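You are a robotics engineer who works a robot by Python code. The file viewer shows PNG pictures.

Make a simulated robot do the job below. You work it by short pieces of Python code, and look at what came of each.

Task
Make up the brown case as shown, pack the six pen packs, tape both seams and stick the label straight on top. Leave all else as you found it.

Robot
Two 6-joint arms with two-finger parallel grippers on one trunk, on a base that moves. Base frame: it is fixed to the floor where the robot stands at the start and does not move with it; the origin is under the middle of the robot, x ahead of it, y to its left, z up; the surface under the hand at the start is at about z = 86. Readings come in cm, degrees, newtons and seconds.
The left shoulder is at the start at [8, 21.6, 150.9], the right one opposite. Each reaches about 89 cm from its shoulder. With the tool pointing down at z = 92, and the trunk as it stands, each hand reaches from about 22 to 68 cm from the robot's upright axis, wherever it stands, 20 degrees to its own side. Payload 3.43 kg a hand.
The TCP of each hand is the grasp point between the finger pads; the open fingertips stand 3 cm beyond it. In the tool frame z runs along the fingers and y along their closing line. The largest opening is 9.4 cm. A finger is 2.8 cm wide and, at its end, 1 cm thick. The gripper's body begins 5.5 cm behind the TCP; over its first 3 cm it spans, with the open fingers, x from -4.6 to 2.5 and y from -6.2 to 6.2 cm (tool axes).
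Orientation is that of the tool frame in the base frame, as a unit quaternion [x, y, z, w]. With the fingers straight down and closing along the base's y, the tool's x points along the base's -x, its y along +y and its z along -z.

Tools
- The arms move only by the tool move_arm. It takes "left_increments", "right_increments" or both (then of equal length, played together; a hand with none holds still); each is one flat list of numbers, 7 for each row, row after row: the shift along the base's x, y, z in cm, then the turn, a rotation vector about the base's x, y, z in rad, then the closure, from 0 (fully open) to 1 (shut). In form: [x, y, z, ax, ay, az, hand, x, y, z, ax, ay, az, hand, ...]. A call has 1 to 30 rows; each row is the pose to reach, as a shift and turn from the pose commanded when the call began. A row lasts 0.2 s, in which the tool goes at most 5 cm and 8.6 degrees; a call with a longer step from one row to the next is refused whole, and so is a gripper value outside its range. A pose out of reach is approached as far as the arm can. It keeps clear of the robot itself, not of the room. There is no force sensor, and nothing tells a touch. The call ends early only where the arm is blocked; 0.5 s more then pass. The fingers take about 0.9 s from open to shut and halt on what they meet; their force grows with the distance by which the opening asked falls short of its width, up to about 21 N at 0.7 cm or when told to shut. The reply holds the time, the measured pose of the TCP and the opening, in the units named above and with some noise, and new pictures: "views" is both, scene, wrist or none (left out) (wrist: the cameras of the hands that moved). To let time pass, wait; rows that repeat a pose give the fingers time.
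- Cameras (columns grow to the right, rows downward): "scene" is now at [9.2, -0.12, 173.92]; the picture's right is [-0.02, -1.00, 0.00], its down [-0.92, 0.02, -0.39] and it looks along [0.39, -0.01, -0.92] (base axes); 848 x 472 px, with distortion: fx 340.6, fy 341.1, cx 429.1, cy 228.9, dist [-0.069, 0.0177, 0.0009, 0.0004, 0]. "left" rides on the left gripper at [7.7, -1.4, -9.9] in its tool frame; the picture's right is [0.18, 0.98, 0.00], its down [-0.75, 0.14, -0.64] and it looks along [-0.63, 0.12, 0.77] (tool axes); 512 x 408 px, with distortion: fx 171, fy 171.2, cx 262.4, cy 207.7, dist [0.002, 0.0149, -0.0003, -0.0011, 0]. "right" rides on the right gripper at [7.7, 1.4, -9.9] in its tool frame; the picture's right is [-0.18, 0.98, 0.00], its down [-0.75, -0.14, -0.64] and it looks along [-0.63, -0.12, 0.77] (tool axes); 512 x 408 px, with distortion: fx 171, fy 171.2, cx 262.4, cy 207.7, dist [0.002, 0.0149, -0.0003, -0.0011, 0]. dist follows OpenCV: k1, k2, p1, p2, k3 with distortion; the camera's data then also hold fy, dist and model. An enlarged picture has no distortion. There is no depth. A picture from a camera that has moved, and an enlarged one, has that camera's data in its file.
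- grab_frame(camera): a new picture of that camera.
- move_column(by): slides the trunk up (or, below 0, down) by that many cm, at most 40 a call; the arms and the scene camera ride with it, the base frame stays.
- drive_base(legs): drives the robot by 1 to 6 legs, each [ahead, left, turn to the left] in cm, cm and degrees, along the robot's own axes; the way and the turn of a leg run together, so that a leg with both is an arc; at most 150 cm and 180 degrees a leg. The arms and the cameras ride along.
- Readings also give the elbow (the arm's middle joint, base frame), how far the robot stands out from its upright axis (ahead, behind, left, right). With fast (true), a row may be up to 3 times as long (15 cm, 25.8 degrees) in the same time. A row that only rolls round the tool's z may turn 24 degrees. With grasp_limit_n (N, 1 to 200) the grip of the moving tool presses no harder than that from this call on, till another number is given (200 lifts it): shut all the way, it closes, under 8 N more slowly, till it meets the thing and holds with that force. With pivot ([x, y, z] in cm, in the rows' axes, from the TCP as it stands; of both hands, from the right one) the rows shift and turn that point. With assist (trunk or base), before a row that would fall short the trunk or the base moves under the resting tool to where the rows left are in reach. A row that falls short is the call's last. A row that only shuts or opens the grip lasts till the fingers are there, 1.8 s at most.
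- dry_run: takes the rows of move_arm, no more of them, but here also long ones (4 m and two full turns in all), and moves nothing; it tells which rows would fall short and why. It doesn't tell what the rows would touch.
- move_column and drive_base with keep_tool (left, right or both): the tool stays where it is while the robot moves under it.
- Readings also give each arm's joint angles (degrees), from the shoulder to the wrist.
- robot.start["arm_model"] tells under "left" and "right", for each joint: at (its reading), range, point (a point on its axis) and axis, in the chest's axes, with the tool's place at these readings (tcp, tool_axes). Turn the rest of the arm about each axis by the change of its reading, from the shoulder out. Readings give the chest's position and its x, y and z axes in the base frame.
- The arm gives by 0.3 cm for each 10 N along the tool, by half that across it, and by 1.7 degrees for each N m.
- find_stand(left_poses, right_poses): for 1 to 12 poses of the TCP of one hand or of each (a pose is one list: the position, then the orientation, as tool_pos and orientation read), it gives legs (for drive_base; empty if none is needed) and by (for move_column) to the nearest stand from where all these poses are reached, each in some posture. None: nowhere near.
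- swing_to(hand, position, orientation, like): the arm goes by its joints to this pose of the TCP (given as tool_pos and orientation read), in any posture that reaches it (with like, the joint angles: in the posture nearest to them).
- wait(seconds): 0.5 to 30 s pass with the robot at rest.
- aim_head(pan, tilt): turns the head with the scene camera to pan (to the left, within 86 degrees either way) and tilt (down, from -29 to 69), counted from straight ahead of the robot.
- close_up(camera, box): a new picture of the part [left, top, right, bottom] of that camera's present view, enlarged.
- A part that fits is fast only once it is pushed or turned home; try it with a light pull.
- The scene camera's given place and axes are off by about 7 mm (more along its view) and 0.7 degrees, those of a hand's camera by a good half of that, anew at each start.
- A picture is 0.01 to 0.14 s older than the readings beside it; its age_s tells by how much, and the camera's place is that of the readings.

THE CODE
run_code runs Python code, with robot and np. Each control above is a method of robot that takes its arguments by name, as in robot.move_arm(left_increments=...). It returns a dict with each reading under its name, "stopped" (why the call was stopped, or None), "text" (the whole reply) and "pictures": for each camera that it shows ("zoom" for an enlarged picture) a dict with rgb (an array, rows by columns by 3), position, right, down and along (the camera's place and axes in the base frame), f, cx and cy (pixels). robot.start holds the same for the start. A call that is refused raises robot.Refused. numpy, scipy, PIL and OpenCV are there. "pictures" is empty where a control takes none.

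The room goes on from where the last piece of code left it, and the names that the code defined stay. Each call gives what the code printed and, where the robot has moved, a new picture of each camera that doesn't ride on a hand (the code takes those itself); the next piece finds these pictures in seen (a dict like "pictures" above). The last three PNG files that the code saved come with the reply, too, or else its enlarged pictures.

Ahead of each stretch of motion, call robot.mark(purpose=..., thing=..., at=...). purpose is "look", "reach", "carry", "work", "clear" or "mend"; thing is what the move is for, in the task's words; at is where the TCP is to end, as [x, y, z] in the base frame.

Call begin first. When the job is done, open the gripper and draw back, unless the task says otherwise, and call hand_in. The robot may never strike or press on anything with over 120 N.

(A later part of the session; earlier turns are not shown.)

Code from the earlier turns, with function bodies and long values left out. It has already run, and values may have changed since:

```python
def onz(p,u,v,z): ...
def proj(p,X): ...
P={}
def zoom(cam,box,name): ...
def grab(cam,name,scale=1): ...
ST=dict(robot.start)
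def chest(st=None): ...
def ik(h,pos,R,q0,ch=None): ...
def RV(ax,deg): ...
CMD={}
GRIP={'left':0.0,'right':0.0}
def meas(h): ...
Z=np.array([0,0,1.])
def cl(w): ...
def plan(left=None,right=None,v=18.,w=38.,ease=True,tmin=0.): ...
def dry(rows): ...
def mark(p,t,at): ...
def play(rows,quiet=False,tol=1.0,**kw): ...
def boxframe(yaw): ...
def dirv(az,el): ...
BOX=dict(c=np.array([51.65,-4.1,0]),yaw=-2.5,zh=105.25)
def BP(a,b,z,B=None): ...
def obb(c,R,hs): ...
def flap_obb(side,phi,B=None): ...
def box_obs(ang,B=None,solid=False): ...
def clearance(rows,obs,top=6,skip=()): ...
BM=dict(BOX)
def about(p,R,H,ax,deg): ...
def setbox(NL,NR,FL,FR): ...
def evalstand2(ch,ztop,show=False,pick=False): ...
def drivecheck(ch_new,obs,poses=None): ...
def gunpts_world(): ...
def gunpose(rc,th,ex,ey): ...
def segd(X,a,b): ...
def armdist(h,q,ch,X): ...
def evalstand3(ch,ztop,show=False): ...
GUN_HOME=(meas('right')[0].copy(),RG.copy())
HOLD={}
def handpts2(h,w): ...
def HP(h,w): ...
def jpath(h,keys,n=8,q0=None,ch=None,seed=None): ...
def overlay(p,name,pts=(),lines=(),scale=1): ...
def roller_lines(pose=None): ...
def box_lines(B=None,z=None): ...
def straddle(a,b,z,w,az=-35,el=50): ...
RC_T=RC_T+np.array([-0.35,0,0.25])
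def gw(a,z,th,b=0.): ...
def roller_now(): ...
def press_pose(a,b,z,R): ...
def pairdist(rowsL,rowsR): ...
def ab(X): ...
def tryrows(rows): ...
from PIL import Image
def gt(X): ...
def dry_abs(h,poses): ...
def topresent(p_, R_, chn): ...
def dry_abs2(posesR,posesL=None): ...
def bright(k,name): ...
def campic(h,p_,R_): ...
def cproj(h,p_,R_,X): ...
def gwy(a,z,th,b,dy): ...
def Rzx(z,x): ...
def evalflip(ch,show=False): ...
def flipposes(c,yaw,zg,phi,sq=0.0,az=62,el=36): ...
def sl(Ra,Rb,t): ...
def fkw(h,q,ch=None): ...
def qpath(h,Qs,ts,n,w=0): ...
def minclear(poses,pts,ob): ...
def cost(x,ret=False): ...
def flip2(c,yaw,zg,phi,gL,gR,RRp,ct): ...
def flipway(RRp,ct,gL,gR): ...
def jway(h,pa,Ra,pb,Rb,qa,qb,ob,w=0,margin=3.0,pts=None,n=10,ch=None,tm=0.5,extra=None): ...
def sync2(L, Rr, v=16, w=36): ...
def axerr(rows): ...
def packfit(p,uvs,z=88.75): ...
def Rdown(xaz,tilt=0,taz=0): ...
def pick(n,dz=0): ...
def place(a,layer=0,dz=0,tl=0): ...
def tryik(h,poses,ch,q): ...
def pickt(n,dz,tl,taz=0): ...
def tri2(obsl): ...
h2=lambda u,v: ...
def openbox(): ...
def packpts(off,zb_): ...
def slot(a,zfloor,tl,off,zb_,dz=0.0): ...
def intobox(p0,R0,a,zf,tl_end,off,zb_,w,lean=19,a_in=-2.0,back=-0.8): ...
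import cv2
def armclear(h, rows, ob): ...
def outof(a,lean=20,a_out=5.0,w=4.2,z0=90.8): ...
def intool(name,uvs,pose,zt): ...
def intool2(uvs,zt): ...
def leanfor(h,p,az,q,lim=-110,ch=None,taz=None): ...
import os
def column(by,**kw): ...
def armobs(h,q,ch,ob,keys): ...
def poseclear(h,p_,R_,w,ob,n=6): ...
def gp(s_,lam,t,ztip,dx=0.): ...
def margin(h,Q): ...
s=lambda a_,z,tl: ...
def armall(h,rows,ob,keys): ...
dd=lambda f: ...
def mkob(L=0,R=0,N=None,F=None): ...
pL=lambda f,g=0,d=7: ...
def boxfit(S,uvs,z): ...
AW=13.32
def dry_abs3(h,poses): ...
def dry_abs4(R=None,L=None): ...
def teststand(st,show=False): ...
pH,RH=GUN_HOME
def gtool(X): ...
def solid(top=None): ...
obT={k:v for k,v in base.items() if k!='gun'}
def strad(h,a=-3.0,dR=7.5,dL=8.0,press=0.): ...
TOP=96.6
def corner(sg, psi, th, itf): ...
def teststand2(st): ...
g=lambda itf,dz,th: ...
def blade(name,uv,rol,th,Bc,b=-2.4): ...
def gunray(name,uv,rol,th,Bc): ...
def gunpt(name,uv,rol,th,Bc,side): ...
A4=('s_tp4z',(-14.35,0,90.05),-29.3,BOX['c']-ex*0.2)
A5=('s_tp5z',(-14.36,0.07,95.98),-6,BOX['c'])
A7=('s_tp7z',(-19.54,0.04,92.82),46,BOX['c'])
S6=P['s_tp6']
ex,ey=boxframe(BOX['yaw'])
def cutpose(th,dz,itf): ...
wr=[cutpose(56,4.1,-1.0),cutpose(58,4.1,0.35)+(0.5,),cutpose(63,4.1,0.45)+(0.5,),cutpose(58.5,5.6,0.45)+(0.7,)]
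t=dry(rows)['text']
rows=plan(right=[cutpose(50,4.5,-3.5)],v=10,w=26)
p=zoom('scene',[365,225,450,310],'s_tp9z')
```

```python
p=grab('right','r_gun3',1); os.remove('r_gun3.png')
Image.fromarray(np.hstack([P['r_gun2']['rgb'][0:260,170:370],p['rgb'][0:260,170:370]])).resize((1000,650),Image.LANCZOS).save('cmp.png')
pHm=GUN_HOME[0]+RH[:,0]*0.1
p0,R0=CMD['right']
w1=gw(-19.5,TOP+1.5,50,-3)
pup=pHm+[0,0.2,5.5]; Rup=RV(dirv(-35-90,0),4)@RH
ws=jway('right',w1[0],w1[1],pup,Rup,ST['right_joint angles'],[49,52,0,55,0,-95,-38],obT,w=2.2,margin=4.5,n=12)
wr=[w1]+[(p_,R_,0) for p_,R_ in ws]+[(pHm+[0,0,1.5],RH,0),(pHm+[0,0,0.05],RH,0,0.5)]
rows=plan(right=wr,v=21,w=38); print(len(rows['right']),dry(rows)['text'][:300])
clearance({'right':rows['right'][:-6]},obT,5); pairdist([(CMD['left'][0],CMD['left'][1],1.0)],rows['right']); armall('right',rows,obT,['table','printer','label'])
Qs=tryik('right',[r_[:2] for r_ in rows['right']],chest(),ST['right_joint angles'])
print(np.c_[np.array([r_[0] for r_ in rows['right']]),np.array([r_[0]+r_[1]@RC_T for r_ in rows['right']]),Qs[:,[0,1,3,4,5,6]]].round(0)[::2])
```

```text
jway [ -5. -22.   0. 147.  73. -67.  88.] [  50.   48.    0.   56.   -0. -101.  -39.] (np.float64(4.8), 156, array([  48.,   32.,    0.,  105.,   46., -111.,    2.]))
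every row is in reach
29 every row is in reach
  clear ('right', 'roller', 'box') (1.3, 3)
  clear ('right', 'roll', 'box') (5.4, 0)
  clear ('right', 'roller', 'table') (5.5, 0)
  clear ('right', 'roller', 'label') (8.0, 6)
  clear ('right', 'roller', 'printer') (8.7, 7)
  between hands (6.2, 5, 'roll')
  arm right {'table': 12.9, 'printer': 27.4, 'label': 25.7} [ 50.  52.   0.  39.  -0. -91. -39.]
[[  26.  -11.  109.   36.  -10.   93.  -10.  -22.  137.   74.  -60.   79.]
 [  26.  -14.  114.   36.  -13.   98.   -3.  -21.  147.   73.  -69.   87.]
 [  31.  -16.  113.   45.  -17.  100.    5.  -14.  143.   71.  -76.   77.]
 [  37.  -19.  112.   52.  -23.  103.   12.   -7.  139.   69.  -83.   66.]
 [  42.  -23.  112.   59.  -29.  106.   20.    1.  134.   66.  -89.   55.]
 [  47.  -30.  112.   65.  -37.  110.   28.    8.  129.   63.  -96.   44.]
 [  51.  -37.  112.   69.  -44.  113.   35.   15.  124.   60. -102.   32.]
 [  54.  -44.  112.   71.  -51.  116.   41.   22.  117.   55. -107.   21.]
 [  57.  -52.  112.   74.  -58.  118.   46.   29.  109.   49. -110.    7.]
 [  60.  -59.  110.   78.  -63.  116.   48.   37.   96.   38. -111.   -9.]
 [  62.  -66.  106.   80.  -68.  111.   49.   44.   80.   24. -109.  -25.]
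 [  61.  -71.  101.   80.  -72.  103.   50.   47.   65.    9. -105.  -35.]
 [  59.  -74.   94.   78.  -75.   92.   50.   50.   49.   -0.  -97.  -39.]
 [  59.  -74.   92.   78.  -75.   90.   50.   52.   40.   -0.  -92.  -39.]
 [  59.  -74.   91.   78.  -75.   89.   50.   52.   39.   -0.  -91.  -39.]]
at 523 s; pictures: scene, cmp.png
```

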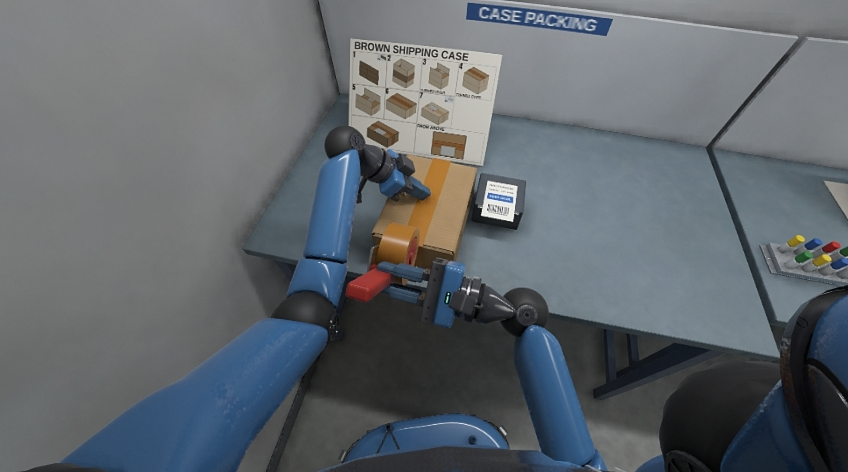

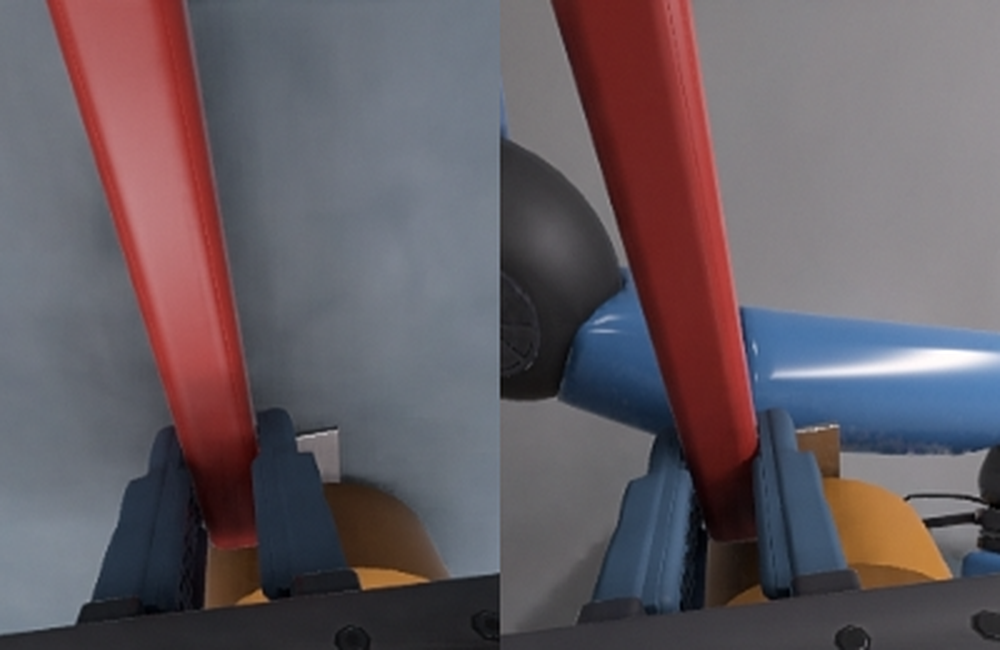

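```python
w1=gwy(-18.6,TOP-1.0,47,-6,0); w2=gwy(-15.5,TOP+3,42,-14,-4)
ws=jway('right',w2[0],w2[1],pup,Rup,ST['right_joint angles'],[49,52,0,55,0,-95,-38],obT,w=2.2,margin=5,n=11)
wr=[w1,w2]+[(p_,R_,0) for p_,R_ in ws]+[(pHm+[0,0,1.5],RH,0),(pHm+[0,0,0.05],RH,0,0.5)]
rows=plan(right=wr,v=21,w=38); print(len(rows['right']),dry(rows)['text'][:300])
clearance({'right':rows['right'][:-6]},obT,5); pairdist([(CMD['left'][0],CMD['left'][1],1.0)],rows['right']); armall('right',rows,obT,['table','printer','label'])
Qs=tryik('right',[r_[:2] for r_ in rows['right']],chest(),ST['right_joint angles'])
print(np.c_[np.array([r_[0] for r_ in rows['right']]),np.array([r_[0]+r_[1]@RC_T for r_ in rows['right']]),Qs[:,[0,1,3,4,5,6]]].round(0)[::2])
```

```text
jway [ 29. -25.   0. 147.  92. -92.  74.] [  50.   48.    0.   56.   -0. -101.  -39.] (np.float64(5.0), 128, array([  54.,   17.,    0.,  106.,   53., -111.,    7.]))
right hand would fall short: row 4, 5, 6, 7, 8, 9, 10, 11, 12, 13, 14, 15, 16, 17, 18, 19, 20, 21, 22, 23, 24, 25, 26, 27, 28 (row 4: joint 3 at its end (1 is at the shoulder); short by 2.0 cm and 2.0 degrees; another posture of the arm reaches the last pose; with assist the robot looks for a place from which the rows are in reach)
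27 right hand would fall short: row 4, 5, 6, 7, 8, 9, 10, 11, 12, 13, 14, 15, 16, 17, 18, 19, 20, 21, 22, 23, 24, 25, 26, 27, 28 (row 4: joint 3 at its end (1 is at the shoulder); short by 2.0 cm and 2.0 degrees; another posture of the arm reaches the last pose; with assist the robot looks for a place 
  clear ('right', 'roller', 'box') (2.2, 4)
  clear ('right', 'roller', 'label') (4.0, 7)
  clear ('right', 'handle', 'table') (5.1, 19)
  clear ('right', 'roller', 'printer') (5.2, 8)
  clear ('right', 'roll', 'box') (5.3, 0)
  between hands (7.5, 0, 'roll')
  arm right {'table': 13.9, 'printer': 30.3, 'label': 27.1} [ 50.  52.   0.  39.  -0. -91. -39.]
[[  26.  -12.  109.   36.  -11.   93.   -9.  -23.  137.   76.  -61.   77.]
 [  25.  -18.  112.   36.  -17.   96.    8.  -27.  145.   83.  -76.   75.]
 [  27.  -25.  114.   39.  -25.   99.   31.  -24.  147.   91.  -93.   73.]
 [  32.  -28.  110.   47.  -32.   99.   37.  -16.  140.   86.  -98.   60.]
 [  38.  -34.  107.   54.  -40.   99.   43.   -8.  133.   79. -103.   47.]
 [  42.  -40.  105.   59.  -48.  100.   48.    0.  125.   72. -107.   34.]
 [  46.  -47.  103.   63.  -55.  101.   52.    8.  116.   64. -110.   21.]
 [  50.  -54.  101.   68.  -62.  102.   54.   18.  105.   53. -111.    7.]
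 [  55.  -61.   99.   72.  -67.  102.   54.   27.   92.   39. -110.   -8.]
 [  57.  -67.   98.   75.  -71.  100.   53.   36.   78.   24. -108.  -22.]
 [  59.  -72.   97.   78.  -74.   98.   52.   44.   65.   10. -104.  -33.]
 [  59.  -74.   94.   78.  -75.   93.   50.   50.   49.   -0.  -97.  -39.]
 [  59.  -74.   92.   78.  -75.   90.   50.   52.   41.   -0.  -92.  -39.]
 [  59.  -74.   91.   78.  -75.   89.   50.   52.   39.   -0.  -91.  -39.]]
at 523 s; pictures: scene
```

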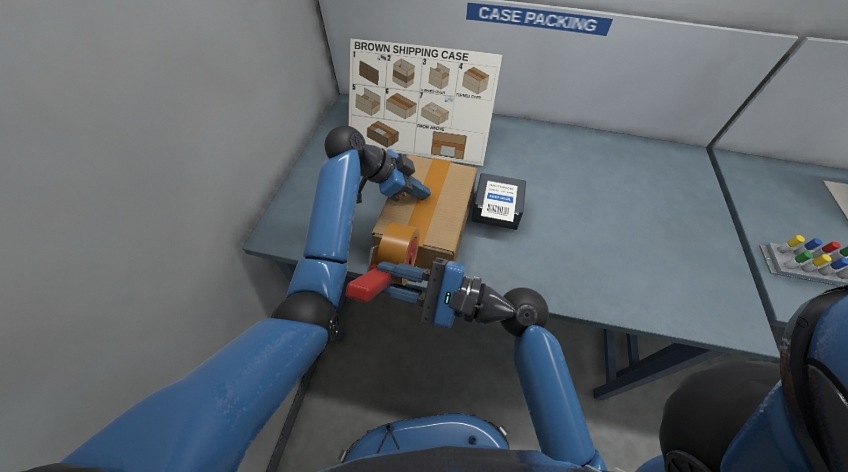

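```python
w1=gwy(-17.6,TOP+0.5,52,-0.8,0); w2=gwy(-15.0,TOP+4.5,50,-2.5,-3)
ws=jway('right',w2[0],w2[1],pup,Rup,ST['right_joint angles'],[49,52,0,55,0,-95,-38],obT,w=2.2,margin=5,n=11)
wr=[w1,w2]+[(p_,R_,0) for p_,R_ in ws]+[(pHm+[0,0,1.5],RH,0),(pHm+[0,0,0.05],RH,0,0.5)]
rows=plan(right=wr,v=21,w=38); print(len(rows['right']),dry(rows)['text'][:300])
clearance({'right':rows['right'][:-6]},obT,5); pairdist([(CMD['left'][0],CMD['left'][1],1.0)],rows['right']); armall('right',rows,obT,['table','printer','label'])
Qs=tryik('right',[r_[:2] for r_ in rows['right']],chest(),ST['right_joint angles'])
print(np.c_[np.array([r_[0] for r_ in rows['right']]),np.array([r_[0]+r_[1]@RC_T for r_ in rows['right']]),Qs[:,[0,1,3,4,5,6]]].round(0)[::2])
```

```text
jway [ -3. -12.   0. 146.  69. -69.  98.] [  50.   48.    0.   56.   -0. -101.  -39.] (np.float64(5.0), 152, array([ 40.,  22.,   0., 109.,  57., -99.,  20.]))
every row is in reach
29 every row is in reach
  clear ('right', 'roller', 'box') (2.8, 2)
  clear ('right', 'roll', 'box') (5.3, 0)
  clear ('right', 'roller', 'table') (5.5, 0)
  clear ('right', 'handle', 'table') (5.8, 22)
  clear ('right', 'roll', 'table') (7.7, 22)
  between hands (4.9, 4, 'roller')
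  arm right {'table': 12.8, 'printer': 26.8, 'label': 25.3} [ 50.  52.   0.  39.  -0. -91. -39.]
[[  27.  -11.  109.   36.  -10.   93.  -10.  -21.  137.   74.  -60.   80.]
 [  29.  -13.  116.   38.  -12.   99.   -4.  -14.  145.   70.  -68.   95.]
 [  34.  -15.  116.   46.  -17.  102.    4.   -8.  143.   69.  -75.   88.]
 [  39.  -19.  115.   54.  -23.  103.   13.   -2.  138.   68.  -82.   75.]
 [  45.  -25.  113.   61.  -31.  106.   22.    4.  132.   66.  -88.   61.]
 [  50.  -31.  111.   67.  -39.  108.   29.   10.  125.   64.  -93.   47.]
 [  54.  -38.  110.   71.  -46.  110.   36.   16.  117.   60.  -97.   33.]
 [  58.  -45.  109.   75.  -53.  112.   41.   23.  107.   56.  -99.   16.]
 [  62.  -52.  107.   79.  -58.  112.   44.   30.   96.   47. -100.    1.]
 [  63.  -59.  104.   81.  -64.  110.   47.   36.   85.   36. -101.  -12.]
 [  63.  -66.  101.   81.  -69.  105.   49.   41.   74.   22. -101.  -24.]
 [  61.  -71.   98.   80.  -73.  100.   50.   45.   64.    9. -101.  -33.]
 [  59.  -74.   94.   78.  -75.   93.   50.   50.   49.   -0.  -97.  -39.]
 [  59.  -74.   92.   78.  -75.   90.   50.   52.   40.   -0.  -92.  -39.]
 [  59.  -74.   91.   78.  -75.   89.   50.   52.   39.   -0.  -91.  -39.]]
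at 523 s; pictures: scene
```

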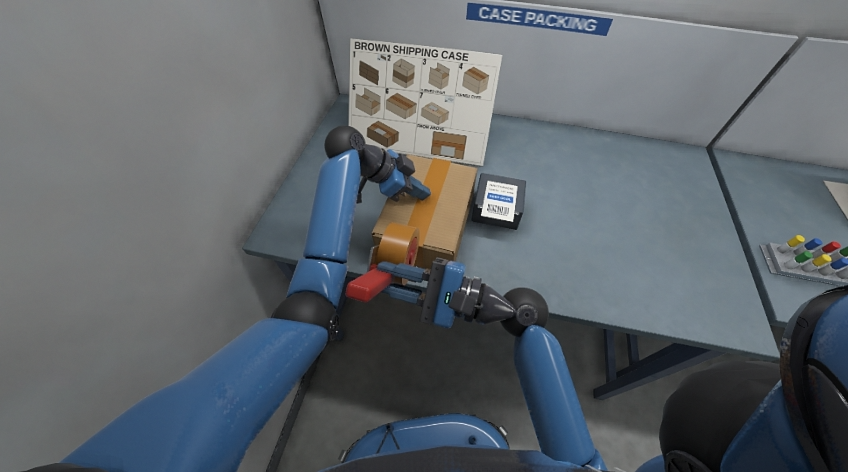

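```python
mark('carry','tape gun',pHm); play(rows)
zoom('scene',[345,130,545,300],'s_done_tape'); grab('right','r_gun4',2)
```

```text
left [53.56 -8.86 99.59] err [0.19 0.17 0.57] rot [-0.2 -0.8  0. ] w 0.02 q [-14.5, 36.0, 0.0, 75.8, 37.8, -94.4, -62.1]
right [ 59.51 -74.37  91.27] err [ 0.03 -0.06  0.19] rot [-0.   0.2  0.1] w 2.18 q [50.2, 51.9, 0.0, 39.7, -0.2, -91.7, -39.6]
t 528.9 chest [-7.79, -23.09, 133.94] stopped None
at 529 s; pictures: scene, s_done_tape.png, r_gun4.png
```

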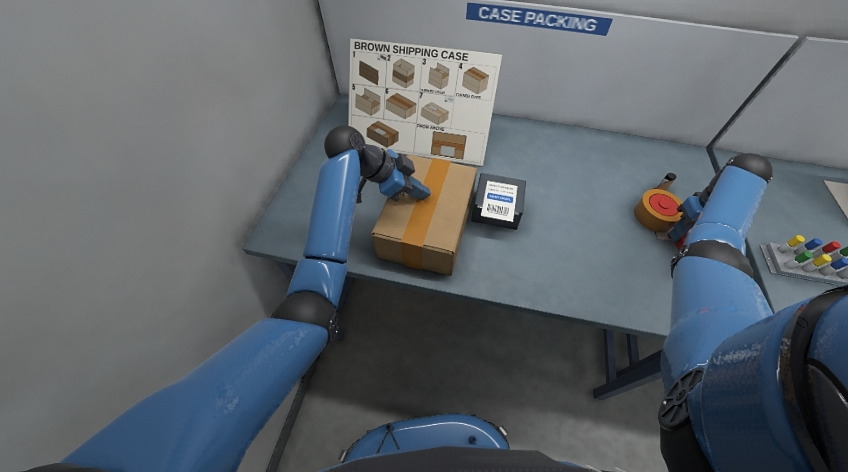

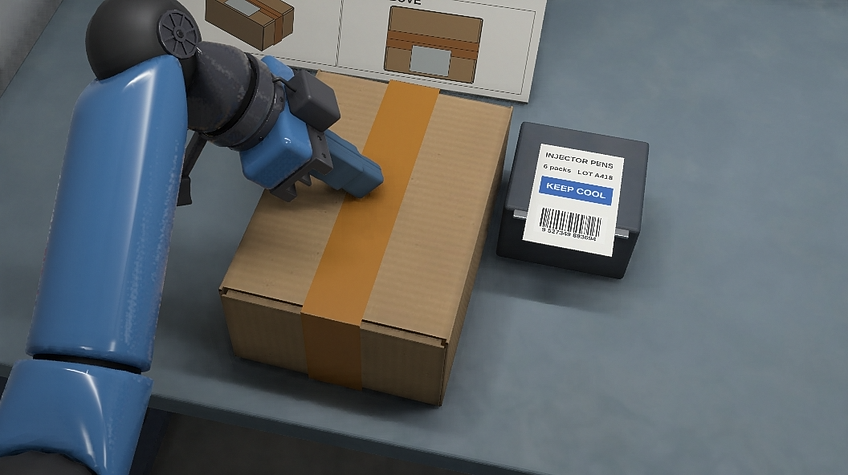

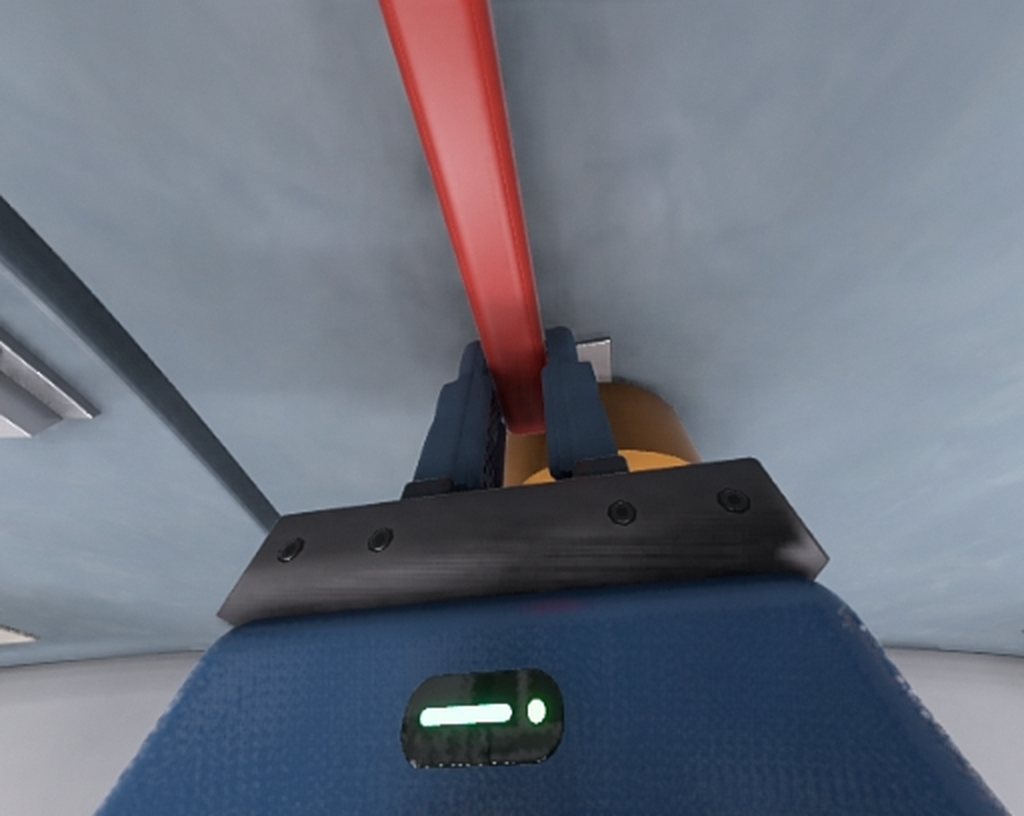

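```python
p=zoom('scene',[465,165,535,235],'s_label')
Image.fromarray(P['r_label1z']['rgb']).resize((1024,820),Image.LANCZOS).save('old_l1.png')
im=np.hstack([cv2.resize(P['r_fold2']['rgb'][40:130,150:260],(550,450),interpolation=cv2.INTER_CUBIC),cv2.resize(P['r_fold3']['rgb'][40:130,140:250],(550,450),interpolation=cv2.INTER_CUBIC)])
Image.fromarray(np.clip((im/255.)**0.55*255,0,255).astype(np.uint8)).save('old_l2.png')
for k in ('r_label1','r_label2','r_label3','r_label4','r_label1z'): print(k,np.round(P[k]['position'],1))
```

```text
r_label1 [ 48.3 -33.6  99.7]
r_label2 [ 44.2 -31.9  96.7]
r_label3 [ 43.6 -33.7  96.9]
r_label4 [ 45.8 -35.8 104.5]
r_label1z [ 48.3 -33.6  99.7]
at 529 s; pictures: s_label.png, old_l1.png, old_l2.png
```

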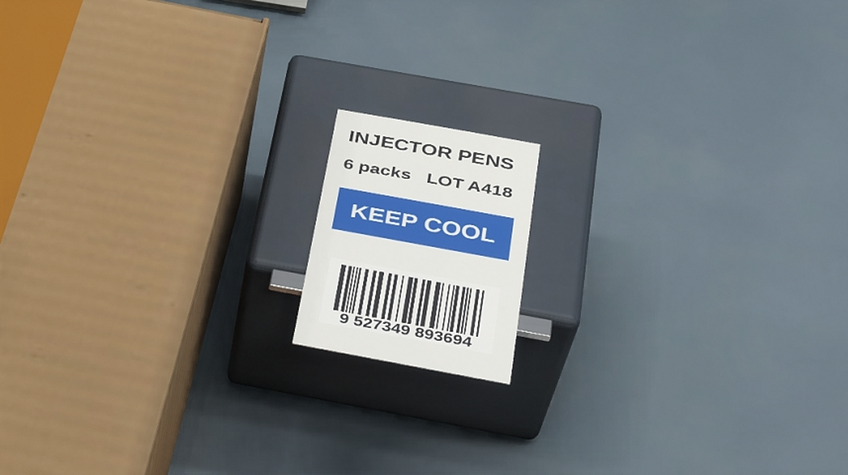

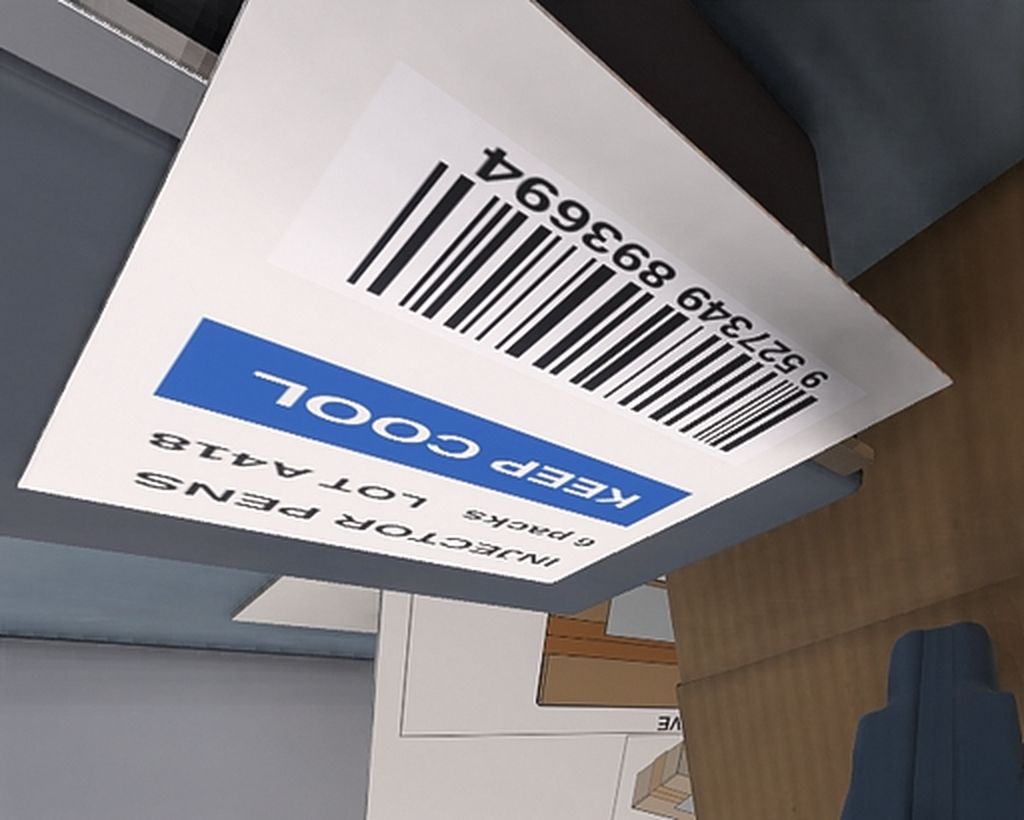

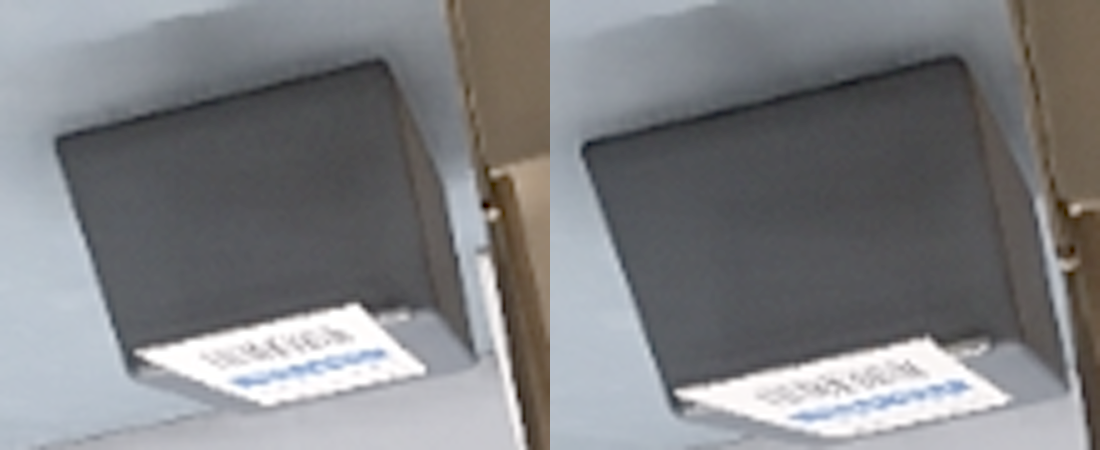

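```python
S=P['s_label']; O=P['r_label1z']; F3=P['r_fold3']; F2=P['r_fold2']
for n,o in (('far R',[(S,(540,143)),(O,(10,243.5))]),('far L',[(S,(337,110)),(O,(277.5,291))]),('front L',[(S,(292,344)),(O,(476,190))]),
            ('front R',[(S,(511,383)),(F3,h2(329,235))]),('front L',[(S,(292,344)),(F3,h2(431,215))]),('front R',[(S,(511,383)),(F2,h2(354,220))])):
    X,e=tri2(o); print(n,X.round(2),e)
for n,uv,z in (('front L',(292,344),93.65),('front R',(511,383),93.65),('far R',(540,143),93.65),('far L',(337,110),93.65),('bar L',(270,287),93.5),('bar R',(550,335),93.5),('bar rear R',(551,320),93.5),('printer FR',(578,326),93.3),('printer foot R',(535,438),86.1)):
    print(n,onz(S,*uv,z).round(2))
S=P['s_done_tape']
for n,uv in (('FR',(513,107)),('NR',(447,340)),('NL',(221,288)),('tape near L',(303,313)),('tape near R',(360,326)),('tape far L',(389,81)),('tape far R',(440,90))): print(n,ab(onz(S,*uv,TOP)))
```

```text
far R [ 64.45 -32.55  93.59] [np.float64(0.1), np.float64(0.1)]
far L [ 64.75 -24.91  93.63] [np.float64(0.07), np.float64(0.07)]
front L [ 53.41 -24.27  93.5 ] [np.float64(0.0), np.float64(0.0)]
front R [ 53.32 -32.05  93.13] [np.float64(0.0), np.float64(0.0)]
front L [ 53.63 -24.25  93.24] [np.float64(0.04), np.float64(0.04)]
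front R [ 53.09 -32.02  93.4 ] [np.float64(0.03), np.float64(0.03)]
front L [ 53.29 -24.26  93.65]
front R [ 52.92 -31.96  93.65]
far R [ 64.45 -32.64  93.65]
far L [ 64.81 -24.96  93.65]
bar L [ 55.85 -23.26  93.5 ]
bar R [ 55.41 -33.28  93.5 ]
bar rear R [ 56.1  -33.29  93.5 ]
printer FR [ 56.16 -34.29  93.3 ]
printer foot R [ 56.29 -34.27  86.1 ]
FR [12.8  -9.33 96.6 ]
NR [-13.11  -9.15  96.6 ]
NL [-13.2    9.26  96.6 ]
tape near L [-13.71   2.24  96.6 ]
tape near R [-13.67  -2.38  96.6 ]
tape far L [13.06  2.53 96.6 ]
tape far R [13.17 -2.36 96.6 ]
at 529 s; pictures: none, as the robot has not moved
```

```python
HOLD.pop('right',None)
LY=-3.2; lx,ly=dirv(LY,0),dirv(LY+90,0); LFR=np.array([53.15,-31.98,93.62])   # front right corner
RLb=np.c_[-lx,Z,ly]; print(np.linalg.det(RLb))
OV=1.4; FX=0.8
plab=LFR+lx*FX+ly*(OV-2.95); print(plab)
obL=dict(obT); obL['gun']=obb(np.array([64,-72.5,89]),np.c_[dirv(7.2,0),dirv(97.2,0),Z],np.array([15.5,6.3,3.2]))
obL['printer']=obb(np.array([62.3,-28.65,89.7]),np.c_[lx,ly,Z],np.array([5.65,6.0,3.75])); obL['bar']=obb(np.array([56.3,-28.3,93.3]),np.c_[lx,ly,Z],np.array([0.42,5.05,0.25]))
obL['label']=obb(LFR+lx*5.78+ly*3.85,np.c_[lx,ly,Z],np.array([5.78,3.85,0.03]))
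print(poseclear('right',plab,RLb,2.0,obL,6))
o=ik('right',plab,RLb,np.array([25,25,0,60,100,-95,0.]),chest()); print(o[0].round(0),o[1],armobs('right',o[0],chest(),obL,['table','gun']))
p0,R0=CMD['right']; pup=p0+[0,0,6.5]
ppre=plab-ly*4.6-lx*0.3
w2=(ppre-ly*2+[0,0,1.0],RLb)
ws=jway('right',pup,R0,w2[0],w2[1],ST['right_joint angles'],o[0],obL,w=3,margin=3.5,n=9)
G0=GRIP['right']; GRIP['right']=cl(4.4)
wr=[(p0+[0,0,3.3],R0,4.4),(pup,R0,4.4)]+[(p_,R_,max(2.4,4.4-0.3*i)) for i,(p_,R_) in enumerate(ws)]+[(ppre,RLb,2.4)]
rows=plan(right=wr,v=21,w=38); print(len(rows['right']),dry(rows)['text'][:300]); clearance(rows,{k:v for k,v in obL.items() if k!='gun'},5); armall('right',rows,obL,['table','gun'])
print([poseclear('right',r_[0],r_[1],4,{'gun':obL['gun']},1)[0][0] for r_ in rows['right']])
GRIP['right']=G0
Qs=tryik('right',[r_[:2] for r_ in rows['right']],chest(),ST['right_joint angles'])
print(np.c_[np.array([r_[0] for r_ in rows['right']]),Qs[:,[0,1,3,4,5,6]]].round(0)[::2])
```

```text
1.0
[ 53.86 -33.57  93.62]
[(0.54, 'finger', 'bar'), (0.97, 'finger', 'label'), (1.1, 'finger', 'printer'), (2.27, 'body', 'table'), (2.39, 'wrist', 'table'), (4.89, 'body', 'printer')]
[  34.   22.    0.   60.   88. -102.   -8.] 4.0470764680320414e-14 {'table': (12.5, 2.4), 'gun': (27.9, 8.3)}
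jway [  50.   52.    0.   51.   -0. -103.  -39.] [  41.   25.    0.   57.   87. -110.   -8.] (np.float64(3.5), 83, array([  48.,   45.,    0.,   57.,   39., -111.,  -21.]))
every row is in reach
17 every row is in reach
  clear ('right', 'finger', 'printer') (1.7, 16)
  clear ('right', 'finger', 'bar') (2.2, 16)
  clear ('right', 'body', 'table') (2.3, 16)
  clear ('right', 'wrist', 'table') (2.4, 16)
  clear ('right', 'finger', 'table') (2.6, 0)
  arm right {'table': 2.4, 'gun': 1.9} [  39.   24.    0.   57.   87. -108.  -10.]
[-3.11, -0.24, 2.51, 2.67, 2.51, 2.18, 3.69, 5.76, 6.12, 6.76, 7.3, 7.06, 4.46, 2.46, 1.88, 3.14, 3.88]
[[  59.  -74.   92.   50.   51.   42.   -0.  -94.  -39.]
 [  60.  -73.   98.   50.   52.   52.    2. -104.  -38.]
 [  61.  -68.   98.   50.   50.   55.   17. -108.  -30.]
 [  61.  -62.   98.   49.   47.   57.   31. -111.  -24.]
 [  61.  -57.   98.   48.   43.   57.   46. -111.  -19.]
 [  59.  -51.   97.   46.   38.   57.   59. -111.  -15.]
 [  57.  -45.   96.   44.   32.   57.   72. -111.  -12.]
 [  54.  -41.   95.   42.   26.   57.   85. -110.   -9.]
 [  53.  -38.   94.   39.   24.   57.   87. -108.  -10.]]
at 529 s; pictures: scene
```

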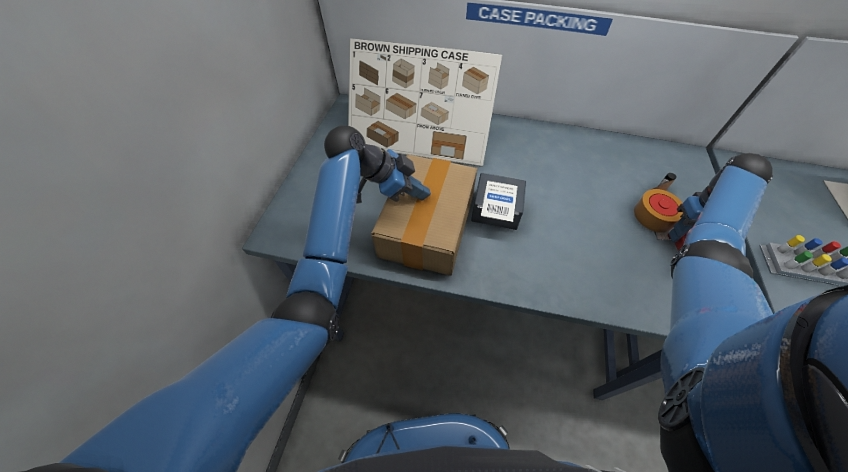

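```python
mark('clear','tape gun',pup)
play({'right':[(p0,R0,cl(4.4))]},quiet=True)
mark('reach','label',plab)
rows=plan(right=wr,v=21,w=38); play(rows)
grab('right','r_lab0',2); zoom('scene',[465,165,585,265],'s_lab0'); zoom('scene',[610,150,730,270],'s_gunhome')
```

```text
left [53.56 -8.86 99.59] err [0.19 0.17 0.57] rot [-0.2 -0.9  0.2] w 0.02 q [-14.5, 36.0, 0.0, 75.8, 37.8, -94.3, -62.1]
right [ 53.31 -38.13  93.79] err [0.   0.02 0.17] rot [-0.  -0.4  0.2] w 2.49 q [39.0, 24.2, 0.0, 56.9, 87.1, -107.9, -9.8]
t 533.7 chest [-7.83, -23.04, 133.94] stopped None
at 534 s; pictures: scene, r_lab0.png, s_lab0.png, s_gunhome.png
```

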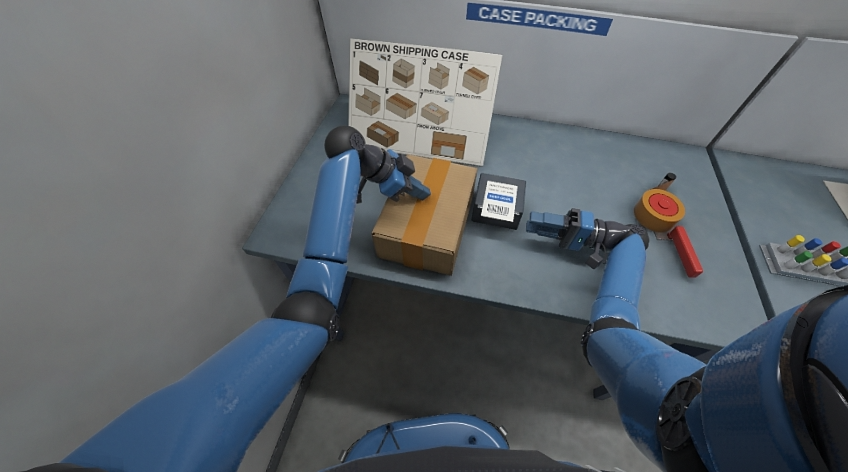

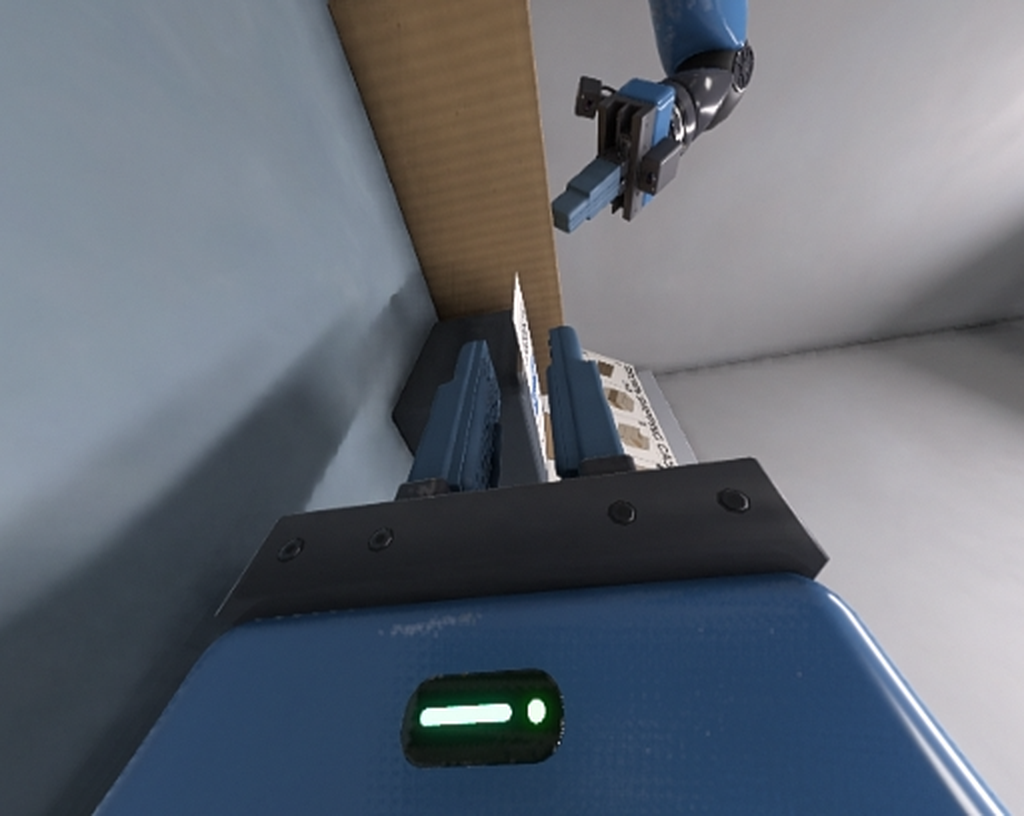

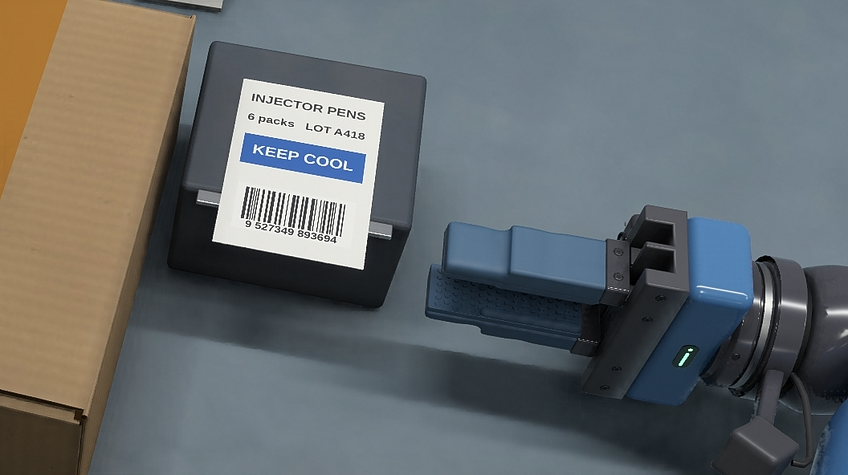

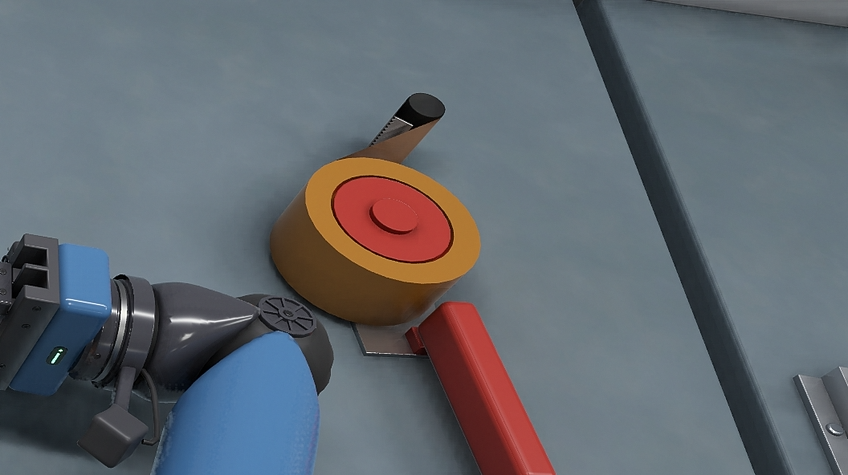

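```python
p=zoom('right',[220,125,300,245],'r_lab0z')
im=np.clip((p['rgb']/255.)**0.7*255,0,255).astype(np.uint8); Image.fromarray(im).resize((1024,820),Image.LANCZOS).save('r_lab0z.png')
m=meas('right')
pts=np.array([LFR,LFR+ly*7.7,LFR+lx*11.55,LFR+lx*11.55+ly*7.7]+[m[0]+m[1]@[x,y,2.95] for x in (1.4,) for y in (1.245,-1.245)])
print((proj(p,pts)*2).round(0))
S=P['s_lab0']; print(proj(S,np.array([m[0]+m[1]@[x,y,2.95] for x in (1.4,-1.4) for y in (2.27,1.245,-1.245)])).round(0), proj(S,pts[:4]).round(0))
```

```text
[[504. 256.]
 [511.  86.]
 [609. 767.]
 [594. 538.]
 [600. 282.]
 [398. 316.]]
[[439. 263.]
 [434. 275.]
 [422. 304.]
 [443. 218.]
 [438. 231.]
 [426. 260.]] [[365. 265.]
 [213. 237.]
 [384.  99.]
 [243.  75.]]
at 534 s; pictures: r_lab0z.png
```

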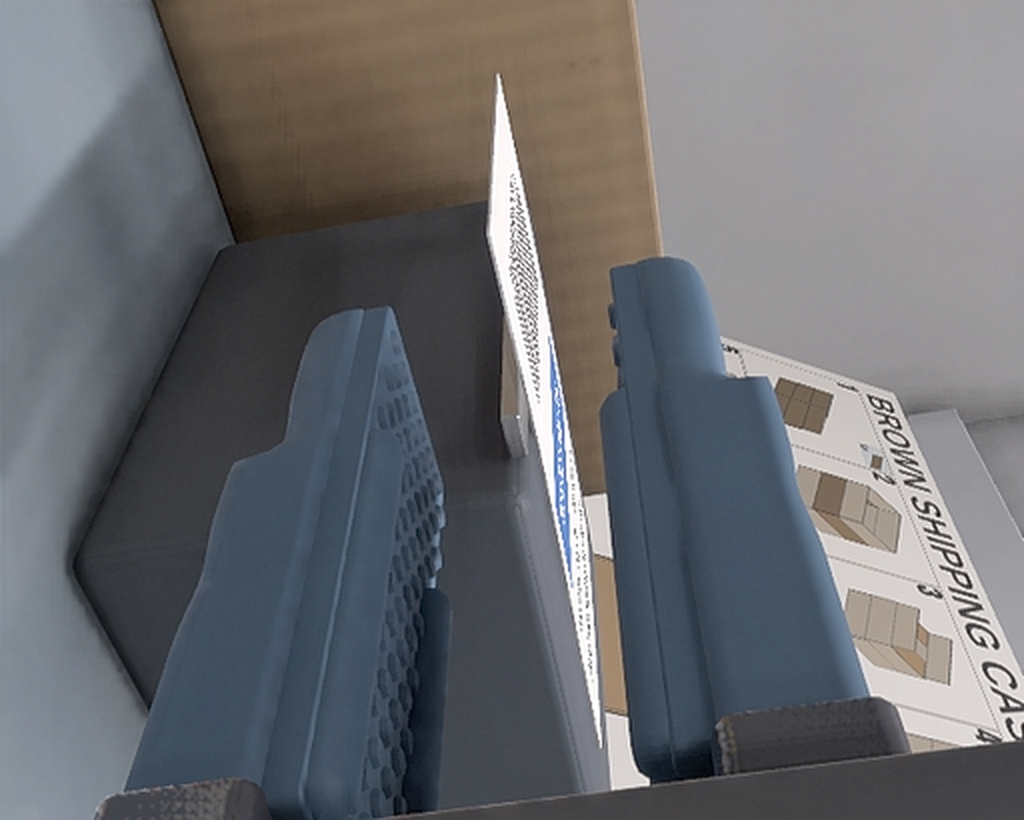

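```python
LFR=np.array([53.2,-32.0,93.38]); OV=1.5; FX=0.85
plab=LFR+lx*FX+ly*(OV-2.95)+[0,0,-0.07]
rows=plan(right=[(plab-ly*2.2,RLb,2.2),(plab,RLb,2.0)],v=8,w=25); t=dry(rows)['text']; clearance(rows,obL,4); assert 'every row' in t
mark('reach','label',plab); play(rows,quiet=True)
play({'right':[(plab,RLb,1.0)]})
p=zoom('right',[220,125,300,245],'r_lab1z')
im=np.clip((p['rgb']/255.)**0.7*255,0,255).astype(np.uint8); Image.fromarray(im).resize((1024,820),Image.LANCZOS).save('r_lab1z.png')
zoom('scene',[465,165,585,265],'s_lab1')
```

```text
every row is in reach
  clear ('right', 'finger', 'label') (0.7, 4)
  clear ('right', 'finger', 'bar') (0.7, 2)
  clear ('right', 'finger', 'printer') (1.0, 4)
  clear ('right', 'body', 'table') (2.0, 4)
left [53.56 -8.86 99.59] err [0.19 0.17 0.57] rot [-0.2 -0.9  0.2] w 0.02 q [-14.5, 36.0, 0.0, 75.8, 37.8, -94.3, -62.1]
right [ 53.89 -33.52  93.48] err [-0.08 -0.02  0.17] rot [ 0.1 -0.4  0.4] w 0.0 q [33.7, 22.8, 0.0, 58.4, 88.1, -102.8, -9.6]
t 536.0 chest [-7.8, -22.85, 133.97] stopped None
at 536 s; pictures: scene, r_lab1z.png, s_lab1.png
```

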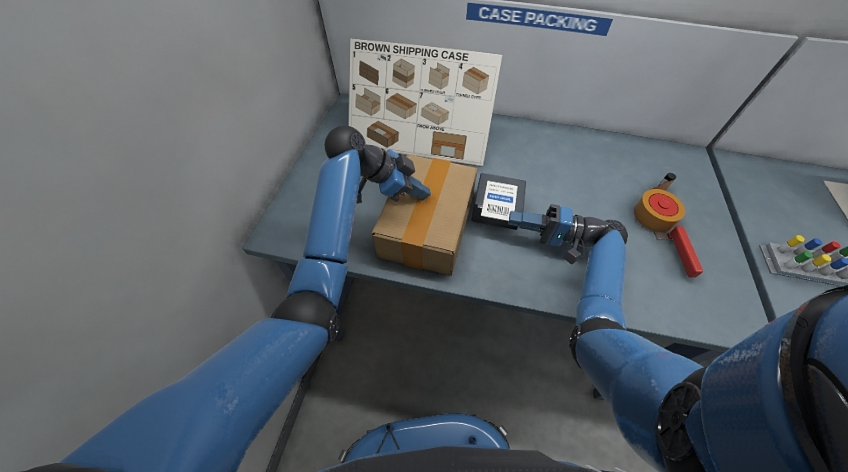

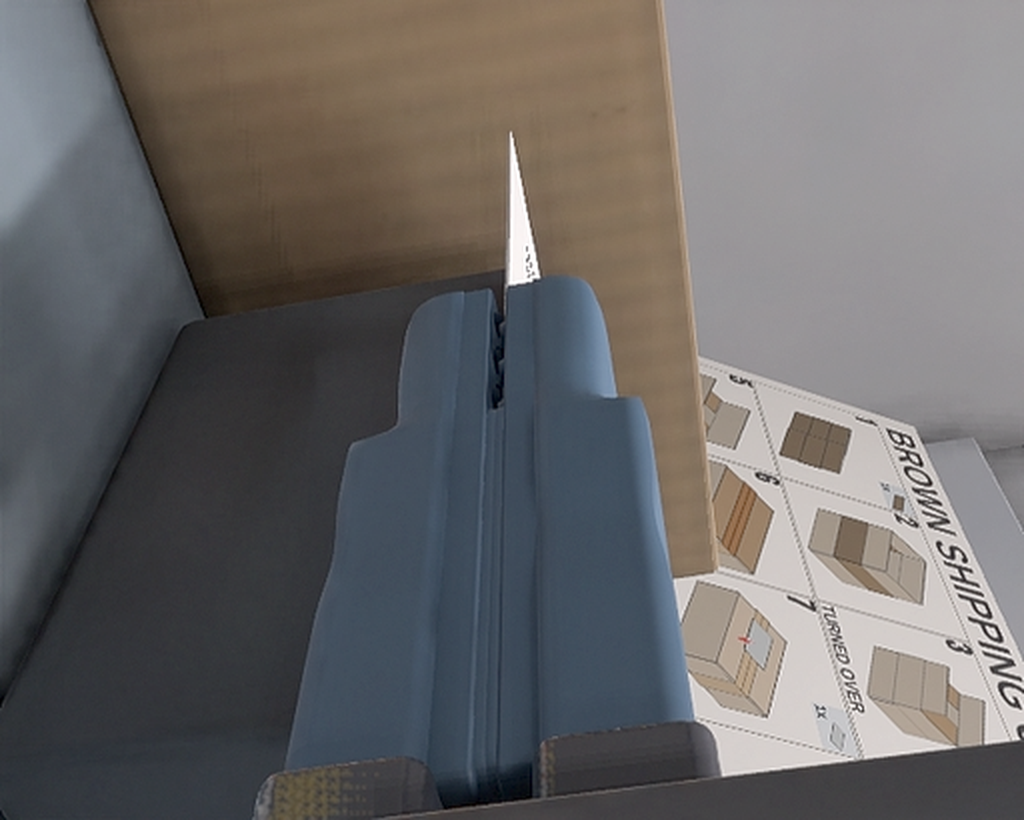

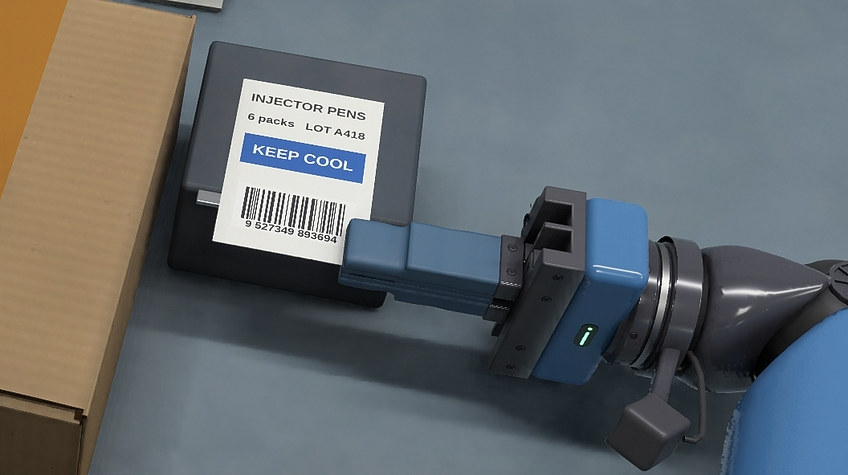

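```python
mark('carry','label',BP(-4.9,-10,TOP+2))
rows=plan(right=[(plab+[-0.3,0,1.2],RLb,0,0.4),(plab+[-1.5,0.5,5.5],RLb,0)],v=9,w=25); play(rows)
p=zoom('right',[200,105,320,265],'r_lab2z')
im=np.clip((p['rgb']/255.)**0.7*255,0,255).astype(np.uint8); Image.fromarray(im).resize((1024,820),Image.LANCZOS).save('r_lab2z.png')
zoom('scene',[400,140,560,270],'s_lab2')
```

```text
left [53.56 -8.86 99.59] err [0.19 0.17 0.57] rot [-0.2 -0.9  0.2] w 0.02 q [-14.5, 36.0, 0.0, 75.8, 37.8, -94.3, -62.1]
right [ 52.44 -33.01  98.93] err [-0.03 -0.01  0.12] rot [-0.  -0.4  0.4] w 0.0 q [33.5, 18.1, 0.0, 75.4, 90.8, -102.7, 3.2]
t 537.9 chest [-7.79, -22.85, 133.96] stopped None
at 538 s; pictures: scene, r_lab2z.png, s_lab2.png
```

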